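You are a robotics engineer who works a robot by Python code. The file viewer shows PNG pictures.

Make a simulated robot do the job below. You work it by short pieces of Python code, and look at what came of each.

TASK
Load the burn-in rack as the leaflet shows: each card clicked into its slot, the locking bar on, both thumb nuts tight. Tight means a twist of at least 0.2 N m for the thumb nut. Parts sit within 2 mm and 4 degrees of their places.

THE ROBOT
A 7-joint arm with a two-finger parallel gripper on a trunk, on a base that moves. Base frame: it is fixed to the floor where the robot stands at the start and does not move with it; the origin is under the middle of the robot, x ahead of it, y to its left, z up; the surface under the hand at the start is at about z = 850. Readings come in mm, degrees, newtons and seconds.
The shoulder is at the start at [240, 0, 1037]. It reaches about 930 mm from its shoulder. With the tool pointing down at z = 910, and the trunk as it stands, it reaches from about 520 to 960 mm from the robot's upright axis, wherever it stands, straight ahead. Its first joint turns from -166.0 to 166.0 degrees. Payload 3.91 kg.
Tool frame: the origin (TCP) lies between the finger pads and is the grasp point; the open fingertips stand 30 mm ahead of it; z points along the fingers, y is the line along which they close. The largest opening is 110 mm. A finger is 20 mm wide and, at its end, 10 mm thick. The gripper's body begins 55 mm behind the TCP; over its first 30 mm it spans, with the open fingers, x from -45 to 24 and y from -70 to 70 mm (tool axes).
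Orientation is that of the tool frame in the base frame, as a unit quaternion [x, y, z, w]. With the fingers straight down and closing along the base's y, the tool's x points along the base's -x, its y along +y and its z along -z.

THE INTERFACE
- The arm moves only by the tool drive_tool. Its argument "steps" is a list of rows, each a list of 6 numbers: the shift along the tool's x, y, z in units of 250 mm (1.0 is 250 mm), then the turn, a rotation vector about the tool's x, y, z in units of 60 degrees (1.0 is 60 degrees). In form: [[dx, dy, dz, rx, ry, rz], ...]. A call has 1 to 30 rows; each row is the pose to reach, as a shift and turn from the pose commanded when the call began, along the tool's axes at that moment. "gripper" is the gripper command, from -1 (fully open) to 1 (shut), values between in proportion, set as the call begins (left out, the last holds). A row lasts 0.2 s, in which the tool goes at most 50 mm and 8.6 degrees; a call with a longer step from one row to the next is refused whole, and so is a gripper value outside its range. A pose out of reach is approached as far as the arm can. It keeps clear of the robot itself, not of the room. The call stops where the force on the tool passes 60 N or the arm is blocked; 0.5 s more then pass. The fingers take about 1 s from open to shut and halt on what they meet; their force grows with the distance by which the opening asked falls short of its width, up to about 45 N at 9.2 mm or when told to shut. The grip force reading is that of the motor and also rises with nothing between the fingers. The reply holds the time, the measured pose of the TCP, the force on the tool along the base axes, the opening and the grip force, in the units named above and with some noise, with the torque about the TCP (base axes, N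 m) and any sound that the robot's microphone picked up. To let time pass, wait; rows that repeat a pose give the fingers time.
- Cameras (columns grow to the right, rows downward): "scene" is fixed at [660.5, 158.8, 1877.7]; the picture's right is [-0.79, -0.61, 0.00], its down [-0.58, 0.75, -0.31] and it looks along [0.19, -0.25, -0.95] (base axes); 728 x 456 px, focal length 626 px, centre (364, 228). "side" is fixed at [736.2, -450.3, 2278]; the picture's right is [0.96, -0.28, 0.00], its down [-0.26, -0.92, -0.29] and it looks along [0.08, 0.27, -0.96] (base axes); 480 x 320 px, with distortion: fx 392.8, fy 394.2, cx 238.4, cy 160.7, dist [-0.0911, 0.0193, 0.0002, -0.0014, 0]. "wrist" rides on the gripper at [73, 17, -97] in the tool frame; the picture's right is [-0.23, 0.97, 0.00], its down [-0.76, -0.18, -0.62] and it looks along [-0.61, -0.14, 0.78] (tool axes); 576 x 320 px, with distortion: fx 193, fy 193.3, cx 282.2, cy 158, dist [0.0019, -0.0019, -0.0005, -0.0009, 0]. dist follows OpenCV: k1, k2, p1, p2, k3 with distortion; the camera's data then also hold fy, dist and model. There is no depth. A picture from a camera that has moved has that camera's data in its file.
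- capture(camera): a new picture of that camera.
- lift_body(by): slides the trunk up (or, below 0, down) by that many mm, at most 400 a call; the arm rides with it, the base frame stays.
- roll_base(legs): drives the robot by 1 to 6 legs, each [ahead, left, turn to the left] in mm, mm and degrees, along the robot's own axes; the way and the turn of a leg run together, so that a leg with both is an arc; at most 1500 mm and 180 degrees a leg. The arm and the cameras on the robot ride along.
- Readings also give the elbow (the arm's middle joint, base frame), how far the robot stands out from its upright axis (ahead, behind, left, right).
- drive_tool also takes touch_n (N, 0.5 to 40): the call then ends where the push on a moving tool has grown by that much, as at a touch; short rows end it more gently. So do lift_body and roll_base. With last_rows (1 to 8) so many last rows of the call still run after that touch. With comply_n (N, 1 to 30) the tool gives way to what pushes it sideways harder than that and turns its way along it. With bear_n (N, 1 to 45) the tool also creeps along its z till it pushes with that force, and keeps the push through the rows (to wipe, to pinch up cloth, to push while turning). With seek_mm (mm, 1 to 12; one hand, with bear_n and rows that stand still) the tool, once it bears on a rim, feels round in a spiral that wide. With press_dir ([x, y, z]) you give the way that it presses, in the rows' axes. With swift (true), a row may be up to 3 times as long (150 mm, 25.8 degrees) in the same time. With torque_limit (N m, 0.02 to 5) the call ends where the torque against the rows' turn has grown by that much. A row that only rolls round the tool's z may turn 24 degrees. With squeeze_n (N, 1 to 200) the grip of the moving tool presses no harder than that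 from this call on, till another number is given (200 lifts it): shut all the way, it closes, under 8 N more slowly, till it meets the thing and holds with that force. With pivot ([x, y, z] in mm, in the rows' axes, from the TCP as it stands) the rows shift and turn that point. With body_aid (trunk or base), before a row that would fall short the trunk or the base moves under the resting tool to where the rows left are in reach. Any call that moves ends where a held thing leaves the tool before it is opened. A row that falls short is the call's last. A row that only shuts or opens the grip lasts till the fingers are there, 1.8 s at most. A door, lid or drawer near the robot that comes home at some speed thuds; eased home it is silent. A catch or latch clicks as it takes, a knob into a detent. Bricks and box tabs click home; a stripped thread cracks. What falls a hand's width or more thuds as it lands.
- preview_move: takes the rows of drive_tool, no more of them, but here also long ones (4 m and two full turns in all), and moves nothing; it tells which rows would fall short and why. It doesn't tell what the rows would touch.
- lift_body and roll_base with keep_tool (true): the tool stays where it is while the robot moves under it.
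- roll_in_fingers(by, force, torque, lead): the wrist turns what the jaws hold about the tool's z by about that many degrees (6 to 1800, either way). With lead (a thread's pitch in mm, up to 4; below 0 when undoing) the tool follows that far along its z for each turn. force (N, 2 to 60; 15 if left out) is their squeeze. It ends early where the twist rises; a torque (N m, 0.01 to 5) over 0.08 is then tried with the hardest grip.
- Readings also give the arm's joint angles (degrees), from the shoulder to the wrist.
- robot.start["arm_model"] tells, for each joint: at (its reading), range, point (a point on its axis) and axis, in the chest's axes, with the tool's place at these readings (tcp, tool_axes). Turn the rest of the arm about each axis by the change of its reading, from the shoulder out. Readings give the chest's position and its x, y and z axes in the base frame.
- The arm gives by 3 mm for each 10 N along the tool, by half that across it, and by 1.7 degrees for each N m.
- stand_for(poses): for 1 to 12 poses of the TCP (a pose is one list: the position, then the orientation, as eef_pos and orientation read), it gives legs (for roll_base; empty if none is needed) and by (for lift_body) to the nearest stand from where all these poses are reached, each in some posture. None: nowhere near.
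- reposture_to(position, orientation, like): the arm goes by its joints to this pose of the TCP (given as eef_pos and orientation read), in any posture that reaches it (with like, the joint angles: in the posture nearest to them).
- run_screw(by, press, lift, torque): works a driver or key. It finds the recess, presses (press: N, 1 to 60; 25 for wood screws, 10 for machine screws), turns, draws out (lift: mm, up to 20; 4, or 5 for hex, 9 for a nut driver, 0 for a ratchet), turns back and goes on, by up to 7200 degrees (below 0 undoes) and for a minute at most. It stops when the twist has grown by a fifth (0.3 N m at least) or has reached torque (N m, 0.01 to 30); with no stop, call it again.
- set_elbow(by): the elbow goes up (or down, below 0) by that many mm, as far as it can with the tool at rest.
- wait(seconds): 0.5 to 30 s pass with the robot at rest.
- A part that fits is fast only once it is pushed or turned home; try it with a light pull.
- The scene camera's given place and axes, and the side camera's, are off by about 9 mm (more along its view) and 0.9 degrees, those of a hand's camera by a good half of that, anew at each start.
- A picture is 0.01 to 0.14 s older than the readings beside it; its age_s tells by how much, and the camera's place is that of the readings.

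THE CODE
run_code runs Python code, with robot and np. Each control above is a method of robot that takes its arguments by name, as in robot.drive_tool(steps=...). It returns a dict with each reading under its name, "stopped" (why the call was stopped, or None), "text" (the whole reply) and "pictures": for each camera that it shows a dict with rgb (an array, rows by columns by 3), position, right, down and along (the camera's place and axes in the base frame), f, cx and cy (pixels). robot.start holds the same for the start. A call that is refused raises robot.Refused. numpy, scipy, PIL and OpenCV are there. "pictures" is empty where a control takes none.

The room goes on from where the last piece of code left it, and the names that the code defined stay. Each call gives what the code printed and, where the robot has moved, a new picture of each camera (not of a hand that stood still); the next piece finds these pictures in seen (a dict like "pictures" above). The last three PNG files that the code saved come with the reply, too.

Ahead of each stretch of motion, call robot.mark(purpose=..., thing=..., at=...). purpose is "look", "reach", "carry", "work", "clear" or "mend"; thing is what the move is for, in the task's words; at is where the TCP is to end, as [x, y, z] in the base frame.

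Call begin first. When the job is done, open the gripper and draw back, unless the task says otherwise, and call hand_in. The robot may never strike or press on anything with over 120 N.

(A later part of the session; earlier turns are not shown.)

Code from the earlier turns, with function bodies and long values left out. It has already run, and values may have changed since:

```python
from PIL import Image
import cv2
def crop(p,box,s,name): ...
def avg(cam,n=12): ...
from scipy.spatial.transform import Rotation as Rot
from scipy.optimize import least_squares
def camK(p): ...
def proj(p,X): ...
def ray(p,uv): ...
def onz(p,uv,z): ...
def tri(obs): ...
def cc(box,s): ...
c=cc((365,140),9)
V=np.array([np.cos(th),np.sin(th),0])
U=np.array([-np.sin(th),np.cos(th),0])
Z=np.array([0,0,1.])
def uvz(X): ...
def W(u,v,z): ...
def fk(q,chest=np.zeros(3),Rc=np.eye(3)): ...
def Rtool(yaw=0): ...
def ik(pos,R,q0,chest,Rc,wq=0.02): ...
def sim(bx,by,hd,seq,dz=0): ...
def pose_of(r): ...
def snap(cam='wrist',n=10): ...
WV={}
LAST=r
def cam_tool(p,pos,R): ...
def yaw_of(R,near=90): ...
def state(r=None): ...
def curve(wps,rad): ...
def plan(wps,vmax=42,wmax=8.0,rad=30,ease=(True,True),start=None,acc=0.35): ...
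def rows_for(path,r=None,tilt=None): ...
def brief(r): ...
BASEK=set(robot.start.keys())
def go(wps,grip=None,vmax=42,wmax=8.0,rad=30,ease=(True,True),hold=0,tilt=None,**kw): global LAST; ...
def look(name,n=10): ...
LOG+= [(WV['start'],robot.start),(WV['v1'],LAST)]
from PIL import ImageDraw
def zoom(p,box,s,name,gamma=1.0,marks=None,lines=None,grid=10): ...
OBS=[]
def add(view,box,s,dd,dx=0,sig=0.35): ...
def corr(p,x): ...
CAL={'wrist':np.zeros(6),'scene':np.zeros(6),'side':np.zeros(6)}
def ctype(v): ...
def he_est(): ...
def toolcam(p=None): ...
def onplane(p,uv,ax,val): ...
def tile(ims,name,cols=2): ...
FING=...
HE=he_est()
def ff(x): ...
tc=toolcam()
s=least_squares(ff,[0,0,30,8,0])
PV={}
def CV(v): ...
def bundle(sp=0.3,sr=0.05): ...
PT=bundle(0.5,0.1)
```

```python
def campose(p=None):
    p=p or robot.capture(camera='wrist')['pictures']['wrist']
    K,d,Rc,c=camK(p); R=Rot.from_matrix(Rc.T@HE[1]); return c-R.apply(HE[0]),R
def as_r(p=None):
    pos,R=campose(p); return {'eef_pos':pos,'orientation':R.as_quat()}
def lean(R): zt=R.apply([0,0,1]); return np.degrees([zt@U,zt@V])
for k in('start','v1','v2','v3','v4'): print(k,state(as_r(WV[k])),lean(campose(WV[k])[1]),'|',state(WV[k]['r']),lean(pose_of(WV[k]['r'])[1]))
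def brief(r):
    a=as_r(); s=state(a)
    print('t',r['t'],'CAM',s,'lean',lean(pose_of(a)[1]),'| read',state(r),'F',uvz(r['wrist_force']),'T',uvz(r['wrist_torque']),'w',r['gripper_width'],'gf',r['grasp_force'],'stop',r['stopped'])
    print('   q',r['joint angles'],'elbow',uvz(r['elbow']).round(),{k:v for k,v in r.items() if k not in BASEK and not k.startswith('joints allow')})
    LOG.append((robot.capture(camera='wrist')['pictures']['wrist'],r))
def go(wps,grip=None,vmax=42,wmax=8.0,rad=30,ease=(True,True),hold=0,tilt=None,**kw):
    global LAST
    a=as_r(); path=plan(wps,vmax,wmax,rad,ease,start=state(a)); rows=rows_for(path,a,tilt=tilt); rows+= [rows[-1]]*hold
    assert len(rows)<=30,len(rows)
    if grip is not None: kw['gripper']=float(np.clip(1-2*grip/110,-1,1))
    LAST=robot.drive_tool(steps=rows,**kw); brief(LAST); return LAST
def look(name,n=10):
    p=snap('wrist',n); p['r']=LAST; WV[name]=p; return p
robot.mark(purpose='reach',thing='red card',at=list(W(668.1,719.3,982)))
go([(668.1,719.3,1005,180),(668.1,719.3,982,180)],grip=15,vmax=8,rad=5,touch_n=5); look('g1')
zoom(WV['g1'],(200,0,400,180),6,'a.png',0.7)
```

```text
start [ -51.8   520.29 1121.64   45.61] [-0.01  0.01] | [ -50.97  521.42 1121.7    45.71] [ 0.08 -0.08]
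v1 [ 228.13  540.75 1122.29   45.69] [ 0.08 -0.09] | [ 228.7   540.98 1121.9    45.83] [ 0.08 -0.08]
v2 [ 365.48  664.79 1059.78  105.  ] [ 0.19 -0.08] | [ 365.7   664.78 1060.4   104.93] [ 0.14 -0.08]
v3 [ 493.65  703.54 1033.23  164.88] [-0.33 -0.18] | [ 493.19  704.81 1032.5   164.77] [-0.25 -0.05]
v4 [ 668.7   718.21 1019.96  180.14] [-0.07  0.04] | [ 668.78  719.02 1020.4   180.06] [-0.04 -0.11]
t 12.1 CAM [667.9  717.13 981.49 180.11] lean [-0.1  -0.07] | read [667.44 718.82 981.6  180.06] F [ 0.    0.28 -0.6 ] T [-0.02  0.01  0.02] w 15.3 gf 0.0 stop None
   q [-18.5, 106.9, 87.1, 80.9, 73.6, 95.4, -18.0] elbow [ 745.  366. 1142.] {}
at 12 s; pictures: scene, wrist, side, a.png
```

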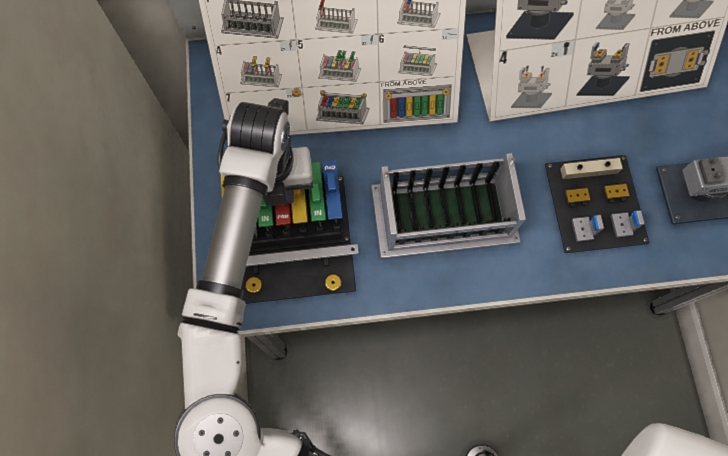

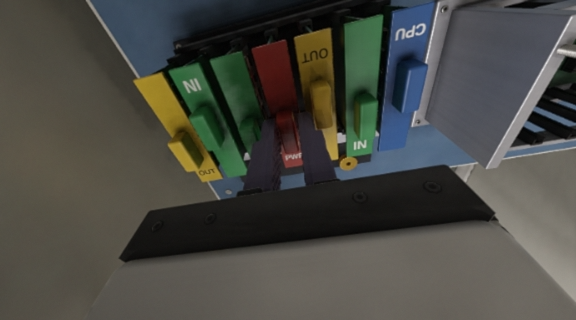

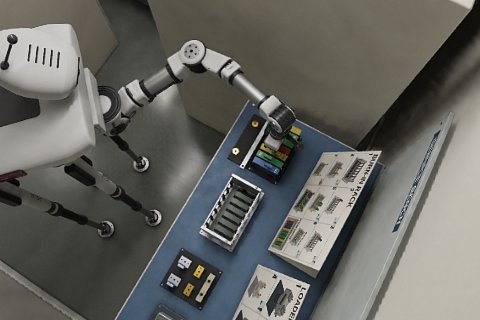

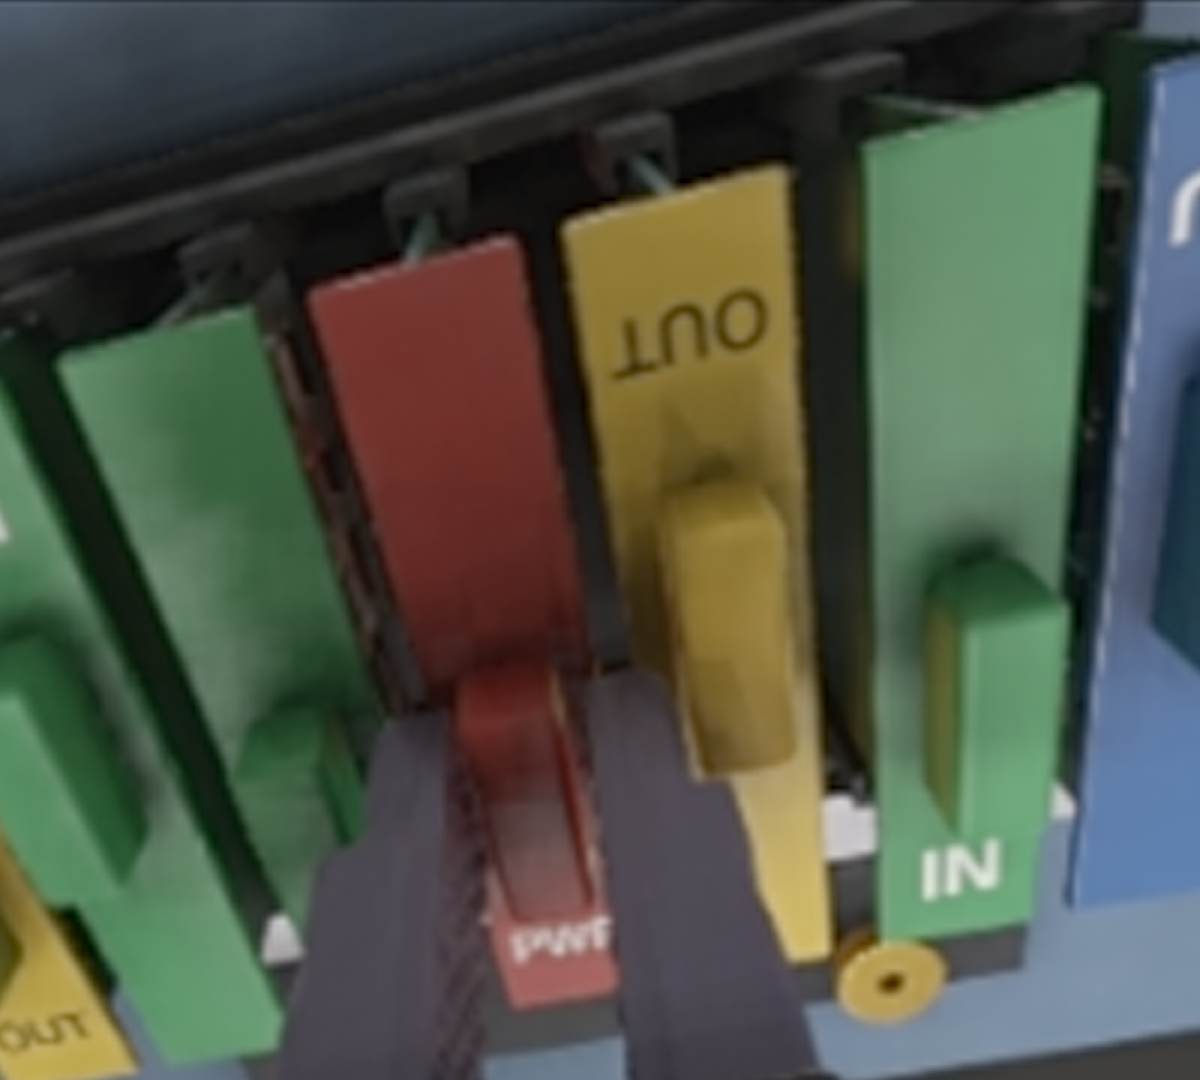

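```python
add('g1',(200,0),6,dict(c3BL=(58,360),c3BR=(250,306),c4BL=(306,291),c4BR=(518,233),c4FL=(511,1008),c5BL=(562,221),c5BR=(790,163),c5FR=(829,958),c6BL=(862,146),c6BR=(1100,84),c6FL=(882,941),c6FR=(1031,918),c7BL=(1155,68),c7FL=(1073,909),c2FL=(170,1066),nutR=(890,984)))
PT=bundle(0.7,0.1)
def true_state(v):
    q=CV(v); K,d,Rc,c=camK(q); t=toolcam(); Kt,dt,Rt,ct=camK(t)
    R=Rot.from_matrix(Rc.T@Rt); pos=c-R.apply(ct); return np.r_[uvz(pos),yaw_of(R),lean(R)]
for k in('start','v1','v2','v3','v4','g1'): print(k,true_state(k),'cam',state(as_r(WV[k])),'read',state(WV[k]['r']))
```

```text
cost 55.13982606106819 cal {'wrist': array([-5.27,  4.32, -5.11, -0.1 ,  0.04,  0.18]), 'scene': array([ -1.57,  -4.97, -15.37,   0.08,  -0.34,   0.16]), 'side': array([ 0.01, -0.48,  2.55,  0.04,  0.27, -0.25])} sd [0.57 0.64 0.86 0.18 0.14 0.11] fing [-0.06  0.1  30.03  9.56  1.42]
{'start': array([-0.11,  0.16, -0.08,  0.03,  0.01,  0.02]), 'v1': array([ 0.34,  0.34, -0.24,  0.03, -0.07, -0.06]), 'v2': array([-0.12, -0.18,  0.14, -0.03, -0.03,  0.02]), 'v3': array([ 0.37, -0.16,  0.15,  0.03,  0.09, -0.01]), 'v4': array([-0.01,  0.91,  0.9 , -0.02, -0.02,  0.04]), 'g1': array([-0.06, -1.06, -0.49, -0.04,  0.  , -0.01])}
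g1 rms 0.17 [] | scene rms 0.23 [('c1BL', [0.1, 0.7]), ('c2FR', [-0.4, -0.8]), ('h5BR', [-0.3, -1.0]), ('c7FL', [0.8, -0.2])] | side rms 0.12 [] | start rms 0.08 [] | v1 rms 0.15 [] | v2 rms 0.13 [] | v3 rms 0.21 [('c2FR', [0.7, 0.0]), ('h4BL', [-0.1, -1.0])] | v4 rms 0.17 [] | [ 0.06 -0.18 -0.1   0.1   0.27 -0.32 -0.21 -0.07 -0.09  0.71 -0.02  0.06]
start [ -51.85  520.47 1121.84   45.61   -0.01    0.05] cam [ -51.8   520.29 1121.64   45.61] read [ -50.97  521.42 1121.7    45.71]
v1 [ 228.64  540.64 1122.74   45.68    0.18   -0.11] cam [ 228.13  540.75 1122.29   45.69] read [ 228.7   540.98 1121.9    45.83]
v2 [ 365.38  664.85 1059.53  105.02    0.16   -0.09] cam [ 365.48  664.79 1059.78  105.  ] read [ 365.7   664.78 1060.4   104.93]
v3 [ 493.51  703.45 1033.04  164.81   -0.26   -0.17] cam [ 493.65  703.54 1033.23  164.88] read [ 493.19  704.81 1032.5   164.77]
v4 [ 668.94  717.01 1019.79  180.18   -0.07    0.06] cam [ 668.7   718.21 1019.96  180.14] read [ 668.78  719.02 1020.4   180.06]
g1 [667.69 718.32 981.16 180.1   -0.12  -0.03] cam [667.9  717.13 981.49 180.11] read [667.44 718.82 981.6  180.06]
at 12 s; pictures: none, as the robot has not moved
```

```python
def grip(g,n=1,**kw):
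    global LAST
    LAST=robot.drive_tool(steps=[[0]*6]*n,gripper=g,**kw); brief(LAST); return LAST
def go(wps,grip=None,vmax=42,wmax=8.0,rad=30,ease=(True,True),hold=0,tilt=None,frm=None,**kw):
    # frm: (u,v,z,yaw,lean_u,lean_v) as measured by vision; else mean of the two readings
    global LAST
    if frm is None:
        p1,R1=campose(); p2,R2=pose_of(LAST); a={'eef_pos':(p1+p2)/2,'orientation':Rot.concatenate([R1,R2]).mean().as_quat()}
    else:
        R=Rot.from_rotvec(np.radians(frm[4])*np.cross(-Z,U)+np.radians(frm[5])*np.cross(-Z,V))*Rot.from_matrix(Rtool(frm[3]))
        a={'eef_pos':W(*frm[:3]),'orientation':R.as_quat()}
    s=state(a); wps=[[s[j] if w[j] is None else w[j] for j in range(4)] for w in wps]
    path=plan(wps,vmax,wmax,rad,ease,start=s); rows=rows_for(path,a,tilt=tilt); rows+= [rows[-1]]*hold
    assert len(rows)<=30,len(rows)
    if grip is not None: kw['gripper']=float(np.clip(1-2*grip/110,-1,1))
    LAST=robot.drive_tool(steps=rows,**kw); brief(LAST); return LAST
robot.mark(purpose='reach',thing='red card',at=list(W(667.7,718.3,981.2)))
grip(1); look('g1c')
robot.mark(purpose='carry',thing='red card',at=list(W(667.7,718.3,1100)))
if LAST['gripper_width']>4:
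    go([(None,None,1100,None)],vmax=25); look('l1')
    WV['scene1']=snap('scene'); WV['side1']=snap('side')
    tile([zoom(WV['g1c'],(220,0,360,180),5,None,0.7),zoom(WV['l1'],(220,0,360,180),5,None,0.7)],'a.png')
    tile([zoom(WV['scene1'],(200,90,360,270),5,None,0.7),zoom(WV['side1'],(240,90,330,190),9,None,0.7)],'b.png')
```

```text
t 12.7 CAM [668.17 717.06 981.5  180.12] lean [-0.07 -0.07] | read [667.72 718.82 981.6  180.06] F [-0.71  0.01  0.8 ] T [ 0.04  0.08 -0.02] w 10.8 gf 44.2 stop None
   q [-18.5, 106.9, 87.1, 80.9, 73.6, 95.4, -18.0] elbow [ 745.  366. 1142.] {'mean force': [0.17, 0.0, 0.45]}
t 14.7 CAM [ 667.82  717.84 1098.77  180.1 ] lean [ 0.29 -0.03] | read [ 666.79  717.91 1100.5   180.17] F [ 0.14  0.14 -0.3 ] T [ 0.02 -0.04  0.  ] w 10.7 gf 45.1 stop None
   q [-14.7, 115.5, 82.2, 69.1, 68.4, 105.6, -13.6] elbow [ 714.  378. 1194.] {}
at 15 s; pictures: scene, wrist, side, a.png, b.png
```

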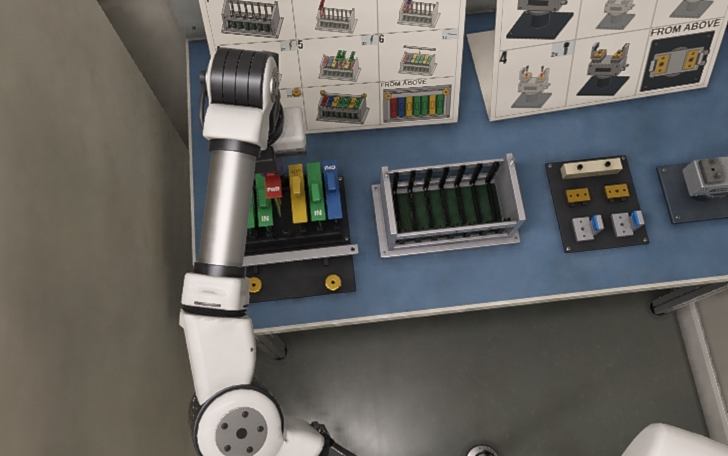

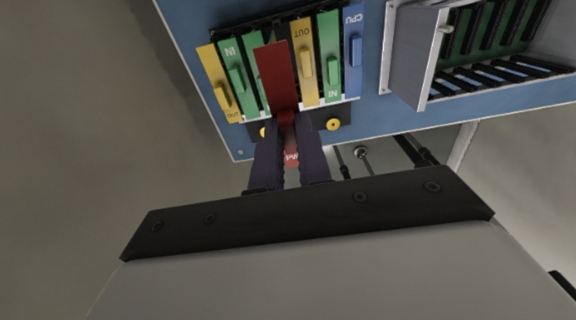

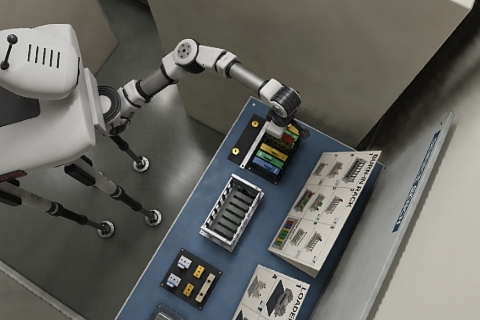

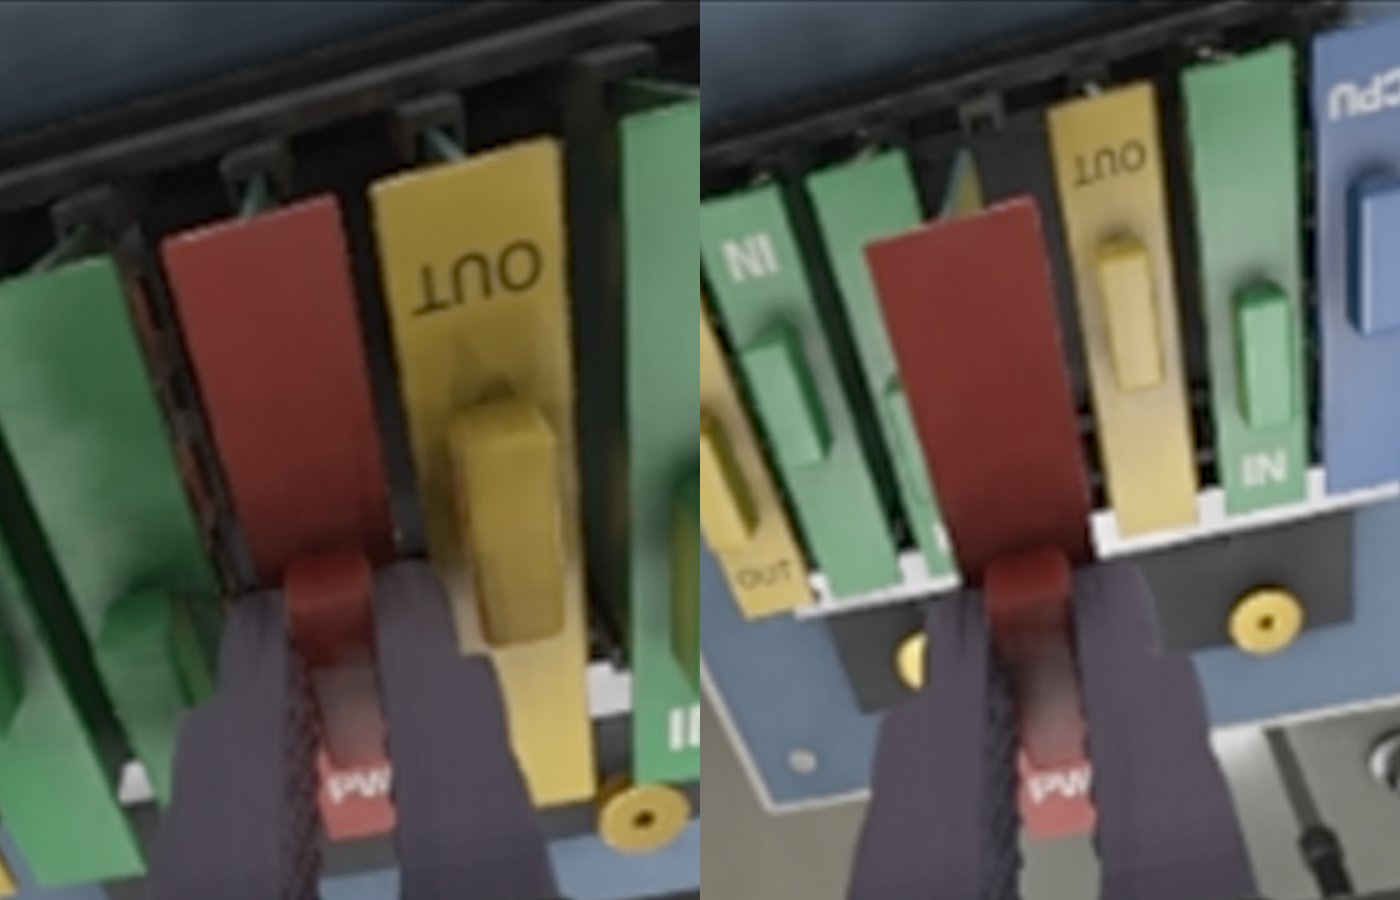

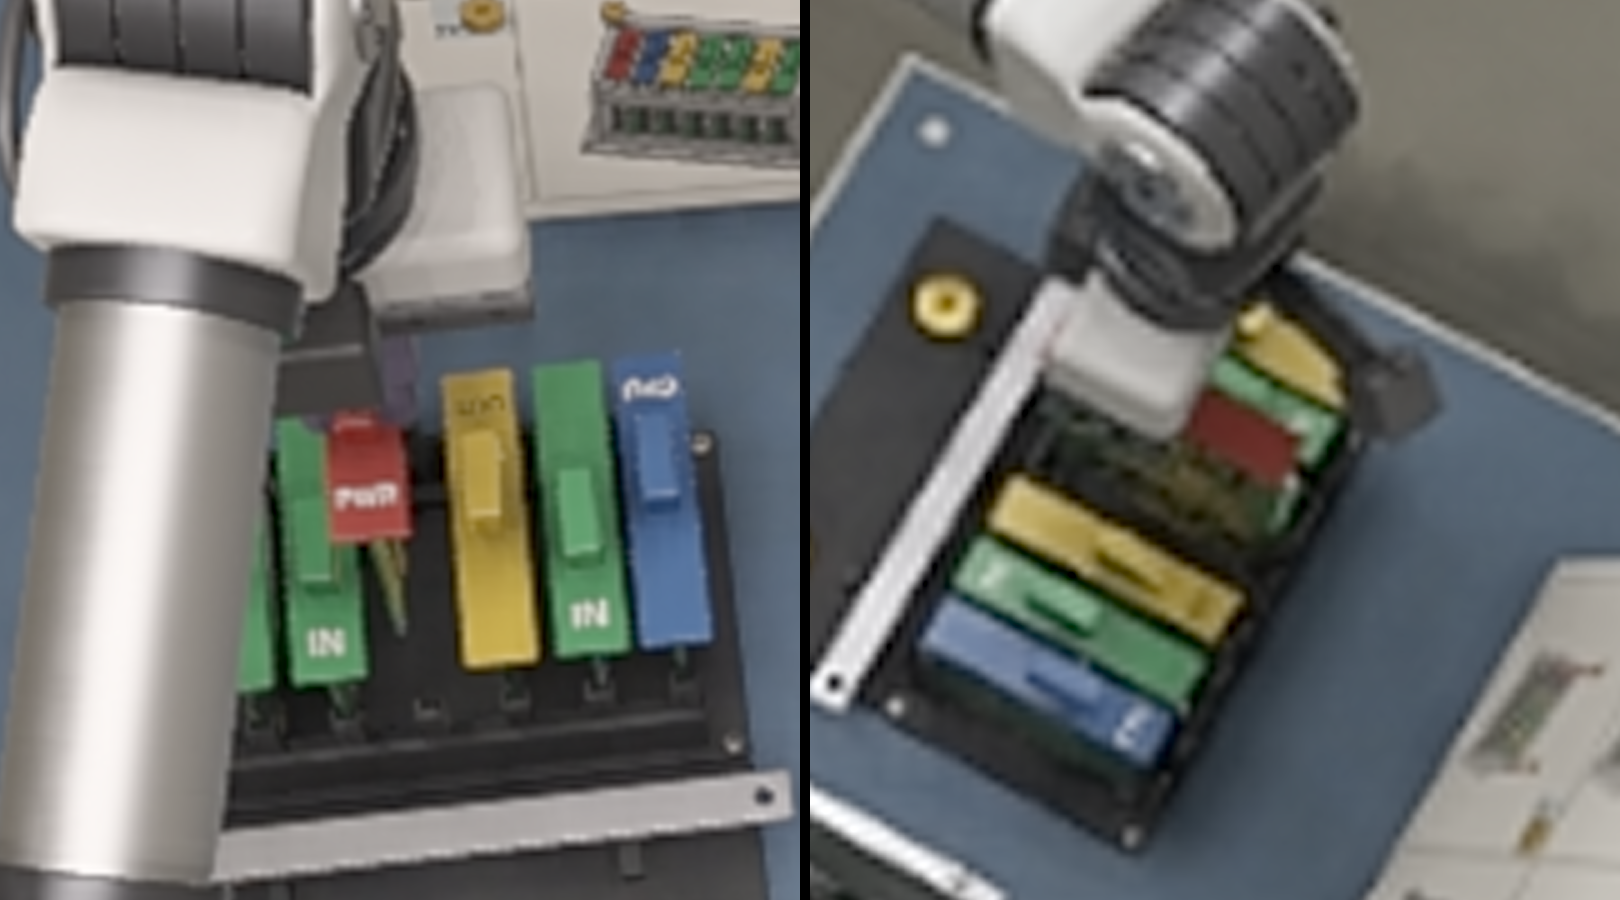

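```python
tc=toolcam(); f=cc((220,0),5)
print('plate corners in tool',[onplane(tc,f(x-700,y),2,31.2) for x,y in [(864,245),(1033,195),(1029,838)]])
for xx in (56,57,58,59): print('pcb corner',onplane(tc,f(265,149),0,xx))
WV['scene1']['k']=0
g=cc((200,90),5); sc=CV('scene1')
def onuv(p,uv,ax,val):
    c_,v=ray(p,uv); c_=uvz(c_); v=uvz(v); return c_+v*(val-c_[ax])/v[ax]
print('scene pcb corner',[onuv(sc,g(402,637),1,vv) for vv in (676,678,680)],'plate',onuv(sc,g(372,541),2,1068))
f2=cc((175,0),7); f3=cc((235,0),5)
for k,a,b_ in [(7,(745,163),(1030,112)),(6,(738,343),(897,180)),(5,(735,502),(773,243)),(4,(730,638),(657,302)),(3,(727,760),(547,353)),(2,(724,870),(452,408))]:
    X,e=tri([(CV('v2'),f2(*a)),(CV('v3'),f3(*b_))]); print('conn',k,uvz(X),e)
X,e=tri([(CV('v2'),f2(1003,98)),(CV('v3'),f3(1352,289)),(CV('scene'),c(1362,748))]); print('front rail R outer',uvz(X),e)
X,e=tri([(CV('v2'),f2(976,96)),(CV('v3'),f3(1343,273)),(CV('scene'),c(1362,730))]); print('front rail R inner',uvz(X),e)
zoom(WV['l1'],(375,0,576,125),8,'a.png',0.6)
zoom(WV['v2'],(190,0,330,75),11,'b.png',0.45)
zoom(WV['v3'],(370,30,520,110),10,'c.png',0.45)
```

```text
plate corners in tool [array([ 57.7 , -10.39,  31.2 ]), array([58.18, 11.16, 31.2 ]), array([-41.83, -11.46,  31.2 ])]
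pcb corner [ 56.    -3.08 149.55]
pcb corner [ 57.   -2.2 135.6]
pcb corner [ 58.    -1.32 121.65]
pcb corner [ 59.    -0.45 107.7 ]
scene pcb corner [array([669.29, 676.  , 983.63]), array([669.81, 678.  , 978.07]), array([670.33, 680.  , 972.51])] plate [ 667.59  675.19 1068.  ]
conn 7 [309.11 672.86 868.97] [0.4, 0.4]
conn 6 [337.5  673.26 869.35] [0.5, 0.5]
conn 5 [365.95 673.37 869.71] [0.2, 0.2]
conn 4 [393.98 673.64 869.51] [0.4, 0.4]
conn 3 [422.26 674.17 868.49] [0.2, 0.2]
conn 2 [449.18 674.1  871.71] [0.0, 0.0]
front rail R outer [296.1  638.6  937.79] [0.1, 0.8, 0.7]
front rail R inner [295.94 641.98 936.43] [0.1, 0.1, 0.2]
at 15 s; pictures: a.png, b.png, c.png
```

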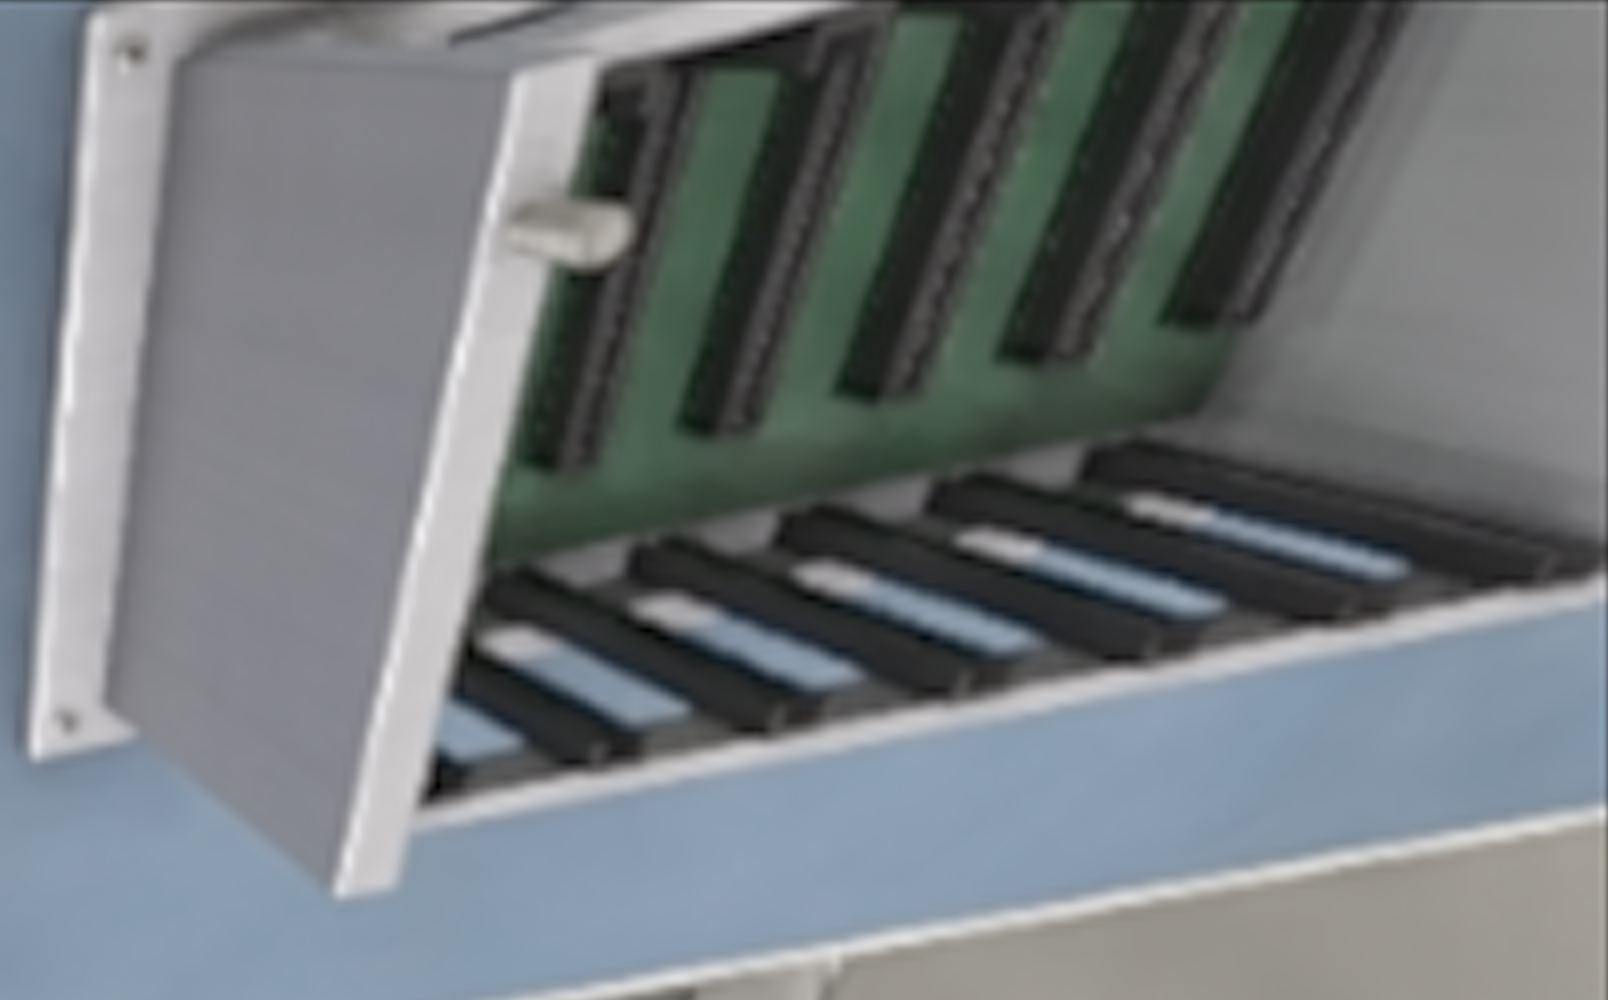

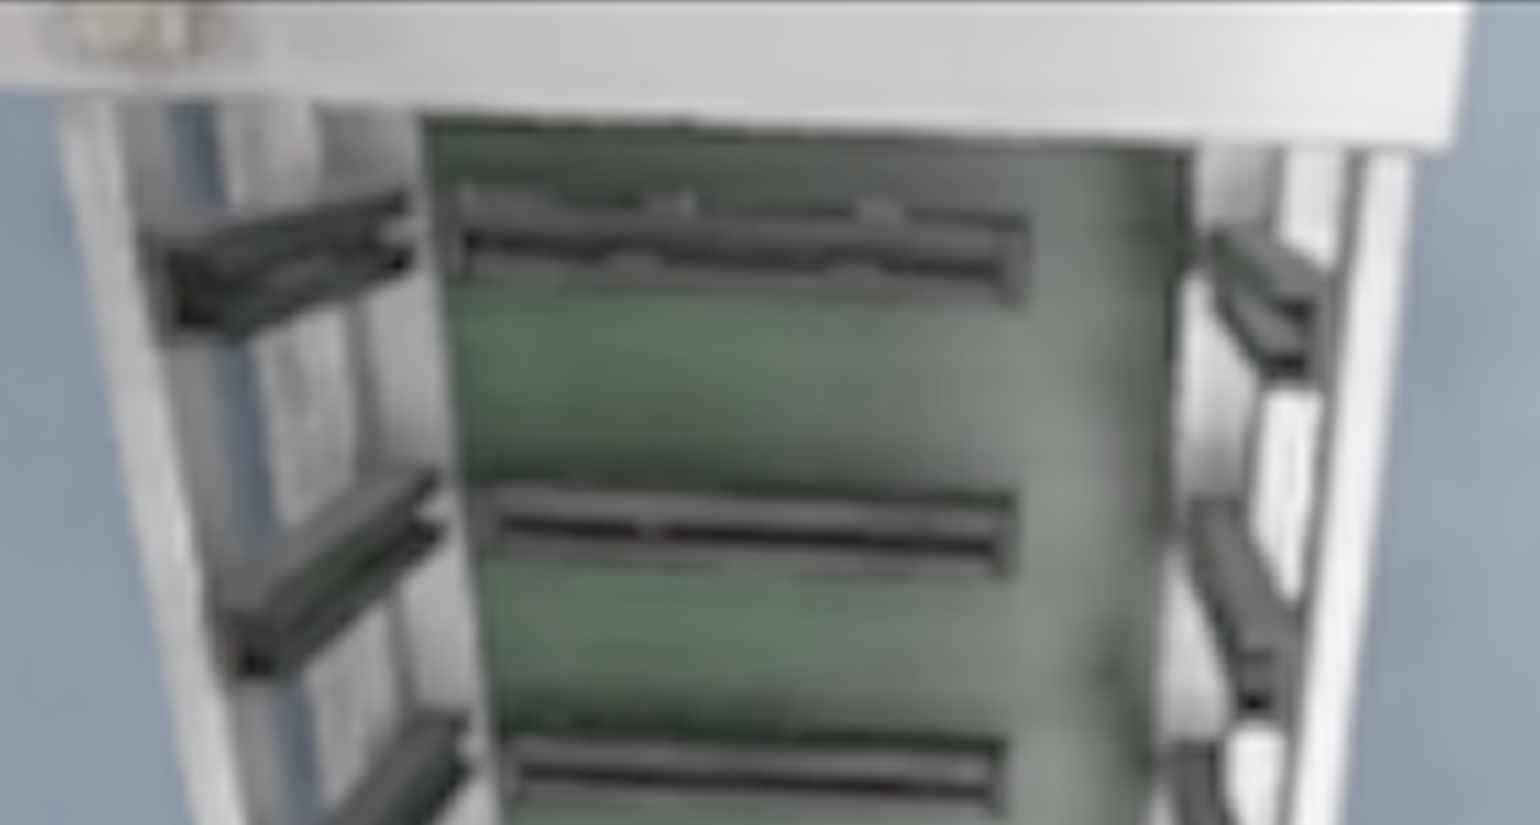

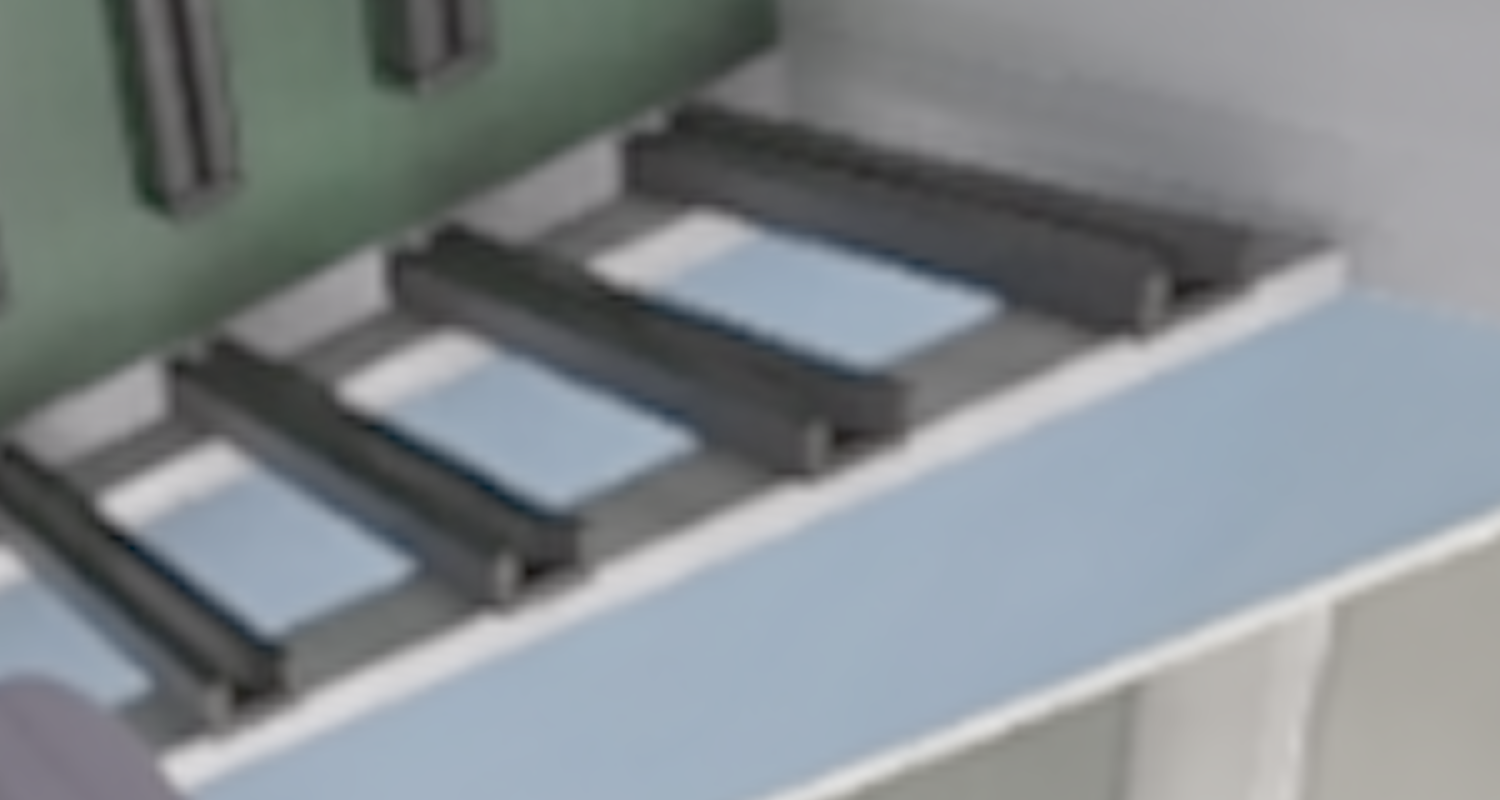

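```python
from scipy.ndimage import map_coordinates
RK=dict(u=393.3,v=696.0,yaw=0.1,wi=98.2,wo=108.2,hb=58.0,zw=954.3,ri=54.0,ro=58.0,zr=937.0,pa=121.5,pb=65.5,zp=856.0)
def rk2w(P,k=None):
    k=k or RK; P=np.atleast_2d(np.array(P,float)); t=np.radians(k['yaw'])
    u=k['u']+P[:,0]*np.cos(t)+P[:,1]*np.sin(t); v=k['v']-P[:,0]*np.sin(t)+P[:,1]*np.cos(t)
    return np.outer(u,U)+np.outer(v,V)+np.outer(P[:,2],Z)
def rack_segs(k):
    S={}
    for s,n in((1,'L'),(-1,'R')):
        S[n+'wi']=((s*k['wi'],-k['hb'],k['zw']),(s*k['wi'],k['hb'],k['zw']))
        S[n+'wo']=((s*k['wo'],-k['hb'],k['zw']),(s*k['wo'],k['hb'],k['zw']))
        S[n+'wF']=((s*k['wi'],-k['hb'],k['zw']),(s*k['wo'],-k['hb'],k['zw']))
        S[n+'wB']=((s*k['wi'],k['hb'],k['zw']),(s*k['wo'],k['hb'],k['zw']))
        S[n+'pl']=((s*k['pa'],-k['pb'],k['zp']),(s*k['pa'],k['pb'],k['zp']))
    for s,n in((1,'B'),(-1,'F')):
        S[n+'ri']=((-k['wi'],s*k['ri'],k['zr']),(k['wi'],s*k['ri'],k['zr']))
        S[n+'ro']=((-k['wi'],s*k['ro'],k['zr']),(k['wi'],s*k['ro'],k['zr']))
        S[n+'pl']=((-k['pa'],s*k['pb'],k['zp']),(k['pa'],s*k['pb'],k['zp']))
    return {n:rk2w(s,k) for n,s in S.items()}
INRACK=[]; INSTAND=[1,2,3,5,6,7]
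def boxes(inrack,instand):
    k=RK;B=[]
    for s in(1,-1):
        a=sorted([s*k['wi'],s*k['wo']]); B.append((k['u']+a[0],k['u']+a[1],k['v']-58,k['v']+58,850,k['zw']))
        b_=sorted([s*54,s*58]); B.append((k['u']-98,k['u']+98,k['v']+b_[0],k['v']+b_[1],860,k['zr']))
        B.append((k['u']+s*103-4.5,k['u']+s*103+4.5,k['v']+35.5,k['v']+44.5,950,973))
        for j in range(7):
            b_=sorted([s*45,s*55]); B.append((k['u']+28*(j-3)-6.5,k['u']+28*(j-3)+6.5,k['v']+b_[0],k['v']+b_[1],870,941))
    for j in inrack:
        u=k['u']+28*(4-j); B.append((u-12,u+12,k['v']-51,k['v']+51,900,954)); B.append((u-6,u+6,k['v']-24,k['v']+8,950,971))
    for j in instand:
        u=668.2+28*(4-j); B.append((u-12,u+12,676,778,860,950)); B.append((u-6,u+6,704,750,950,967))
    return np.array(B)
def visible(cam,X,B,shr=0.6):
    c_=uvz(cam['position']); P=uvz(X); d=P-c_
    lo=B[:,[0,2,4]]+shr; hi=B[:,[1,3,5]]-shr
    with np.errstate(divide='ignore',invalid='ignore'):
        t1=(lo[None]-c_)/d[:,None]; t2=(hi[None]-c_)/d[:,None]
    tn=np.minimum(t1,t2).max(2); tf=np.maximum(t1,t2).min(2)
    return ~((tn<tf)&(tn<0.999)&(tf>0)).any(1)
def gmask(w,card=None):
    m=np.zeros((320,576),np.uint8); tc=toolcam()
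    cv2.fillPoly(m,[np.array([(0,320),(0,262),(115,258),(143,204),(462,158),(497,210),(576,215),(576,320)])],1)
    def bx(x0,x1,y0,y1,z0,z1):
        P=proj(tc,[(x,y,z) for x in(x0,x1) for y in(y0,y1) for z in(z0,z1)]); cv2.fillConvexPoly(m,cv2.convexHull(P.round().astype(np.int32)),1)
    for s in(1,-1):
        bx(-10,10,s*w/2,s*(w/2+12),-50,30); bx(-10,10,s*w/2,s*(w/2+17),-50,5); bx(-14,14,s*w/2,s*(w/2+22),-55,-35)
    if card is not None: bx(card-50.5,card+50.5,-11.5,11.5,31,35); bx(card-50.5,card+50.5,-3,7,31,122)
    return cv2.dilate(m,np.ones((5,5),np.uint8))
def measure(p,cam,seg,B=None,mask=None,srch=2.2,step=2.0,trim=2.0,thr=6):
    A,Bq=seg; e=proj(cam,[A,Bq]); L=np.linalg.norm(e[1]-e[0])
    if ((np.array([A,Bq])-cam['position'])@np.array(cam['along'])<20).any() or L<2*trim+1 or L>3000: return None
    t=np.linspace(trim/L,1-trim/L,max(2,int((L-2*trim)/step))); X=A+np.outer(t,Bq-A); q=proj(cam,X)
    tg=proj(cam,X+(Bq-A)*1e-3)-q; tg/=np.linalg.norm(tg,axis=1)[:,None]; n=np.c_[-tg[:,1],tg[:,0]]
    H,Wd=p['flt'].shape[:2]; ok=(q[:,0]>4)&(q[:,0]<Wd-5)&(q[:,1]>4)&(q[:,1]<H-5)
    if B is not None: ok&=visible(cam,X,B)
    if mask is not None: ok&=mask[np.clip(q[:,1].round().astype(int),0,H-1),np.clip(q[:,0].round().astype(int),0,Wd-1)]==0
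    if ok.sum()<2: return None
    t,q,n,tg=t[ok],q[ok],n[ok],tg[ok]
    if 'spl' not in p:
        from scipy.ndimage import spline_filter
        p['spl']=[spline_filter(p['flt'][:,:,ch]) for ch in range(3)]
    o=np.arange(-srch-0.5,srch+0.51,0.1); prof=0
    for dt in(-0.7,0,0.7):
        S=q[:,None]+n[:,None]*o[None,:,None]+tg[:,None]*dt
        prof=prof+np.stack([map_coordinates(p['spl'][ch],[S[...,1],S[...,0]],prefilter=False,mode='nearest') for ch in range(3)],-1)/3
    g=np.linalg.norm(prof[:,10:]-prof[:,:-10],axis=2); oo=o[5:-5]
    gw=g*np.exp(-0.5*(oo/(srch*0.9))**2)
    pk=np.zeros_like(g,bool); pk[:,1:-1]=(g[:,1:-1]>=g[:,:-2])&(g[:,1:-1]>=g[:,2:])
    j=(gw*pk).argmax(1); gm=(g*pk)[np.arange(len(j)),j]; ok=gm>thr*1.7
    if ok.sum()<2: return None
    return t[ok],(q+n*oo[j][:,None])[ok],n[ok],gm[ok]
def eres(cam,seg,m):
    t,q,n,g=m; return ((proj(cam,seg[0]+np.outer(t,seg[1]-seg[0]))-q)*n).sum(1)
def overlay(v,box,s,name,segs,gamma=0.7,cam=None,meas=None):
    cam=cam or CV(v); L=[proj(cam,sg[0]+np.outer(np.linspace(0,1,8),sg[1]-sg[0])) for sg in segs.values() if ((np.array(sg)-cam['position'])@np.array(cam['along'])>20).all()]
    im=zoom(WV[v],box,s,None,gamma,lines=L)
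    if meas:
        dr=ImageDraw.Draw(im)
        for m in meas.values():
            for q in m[1]:
                x,y=(q[0]+0.5-box[0])*s,(q[1]+0.5-box[1])*s; dr.ellipse([x-1.5,y-1.5,x+1.5,y+1.5],fill=(255,0,255))
    if name: im.save(name)
    return im
MASK={'v1':gmask(110),'v2':gmask(110),'v3':gmask(110),'v4':gmask(18),'g1':gmask(15),'l1':gmask(11,8),'scene':None}
BX={v:boxes([],[1,2,3,4,5,6,7]) for v in MASK}
def meas_rack(v,cam=None,srch=2.2):
    cam=cam or CV(v); S=rack_segs(RK); M={n:measure(WV[v],cam,s,BX[v],MASK[v],srch) for n,s in S.items()}
    return {n:m for n,m in M.items() if m is not None}
for v in MASK:
    M=meas_rack(v); S=rack_segs(RK); print(v,{n:(len(m[0]),round(float(np.median(eres(CV(v),S[n],m))),2),round(float(np.std(eres(CV(v),S[n],m))),2)) for n,m in M.items()})
overlay('v3',(235,0,555,160),5,'a.png',rack_segs(RK),meas=meas_rack('v3'))
overlay('l1',(375,0,576,125),8,'b.png',rack_segs(RK),meas=meas_rack('l1'))
overlay('scene',(365,140,535,265),9,'c.png',rack_segs(RK),meas=meas_rack('scene'))
```

```text
v1 {'Lpl': (2, 0.9, 0.1), 'Rwi': (19, 0.5, 0.18), 'Rwo': (23, 0.3, 0.15), 'RwF': (2, -0.3, 0.0), 'Rpl': (23, -0.4, 0.25), 'Bro': (2, 1.3, 0.0), 'Bpl': (2, -0.7, 0.0), 'Fri': (13, -0.6, 0.24), 'Fro': (29, 0.1, 0.16), 'Fpl': (46, 1.2, 0.21)}
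v2 {'Lwi': (36, 0.4, 0.11), 'Lwo': (26, 0.5, 0.1), 'Rwi': (65, 0.4, 0.24), 'RwF': (3, -0.2, 0.09), 'Bri': (30, 1.0, 0.28), 'Bro': (52, 0.3, 0.14), 'Fri': (41, -0.2, 0.23), 'Fro': (76, 0.0, 0.14)}
v3 {'Lwi': (54, 0.5, 0.25), 'Lwo': (48, -0.2, 0.2), 'LwF': (2, 0.05, 0.05), 'LwB': (3, 1.1, 0.26), 'Lpl': (5, 0.1, 0.07), 'Rwi': (38, -0.3, 0.17), 'Rwo': (35, -0.1, 0.21), 'RwF': (5, -1.1, 0.14), 'Bri': (30, 1.3, 0.67), 'Bro': (50, 0.9, 1.08), 'Bpl': (19, -0.7, 0.44), 'Fri': (45, -0.1, 0.22), 'Fro': (82, 0.3, 0.3)}
v4 {'Lwi': (65, 0.1, 0.4), 'Lwo': (70, 0.15, 0.37), 'LwF': (3, -0.2, 0.08), 'LwB': (6, 0.8, 0.57), 'Lpl': (53, 0.6, 0.22), 'Fri': (19, -0.9, 0.08), 'Fro': (50, -0.4, 0.13), 'Fpl': (8, 0.7, 0.11)}
g1 {'Lwi': (70, -0.55, 0.41), 'Lwo': (85, -0.5, 0.58), 'LwF': (4, 0.35, 0.11), 'Lpl': (22, -0.2, 0.15), 'Rwi': (3, -0.7, 0.78), 'Rwo': (3, 0.2, 0.66), 'Fri': (15, -0.5, 0.08), 'Fro': (33, 0.1, 0.88), 'Fpl': (7, 1.2, 1.15)}
l1 {'Lwi': (47, 0.4, 0.22), 'Lwo': (51, 0.5, 0.21), 'LwF': (2, -0.25, 0.05), 'LwB': (3, 0.5, 0.08), 'Lpl': (43, 0.7, 0.16), 'Bro': (2, -0.55, 1.55), 'Fri': (33, -0.5, 0.15), 'Fro': (72, -0.1, 0.21), 'Fpl': (7, 0.7, 0.05)}
scene {'Lwi': (28, 0.0, 0.17), 'Lwo': (32, 0.0, 0.17), 'LwF': (2, -0.0, 0.1), 'LwB': (2, -0.05, 0.05), 'Lpl': (33, 0.3, 0.14), 'Rwi': (31, 0.1, 0.16), 'Rwo': (27, 0.1, 0.13), 'RwF': (2, -0.7, 0.1), 'RwB': (2, -0.45, 0.15), 'Rpl': (5, 0.1, 0.07), 'Bri': (30, 0.8, 0.2), 'Bro': (56, 0.3, 0.3), 'Bpl': (4, -1.3, 1.07), 'Fri': (37, -0.5, 0.18), 'Fro': (58, 0.2, 0.24), 'Fpl': (67, 1.5, 0.26)}
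at 15 s; pictures: a.png, b.png, c.png
```

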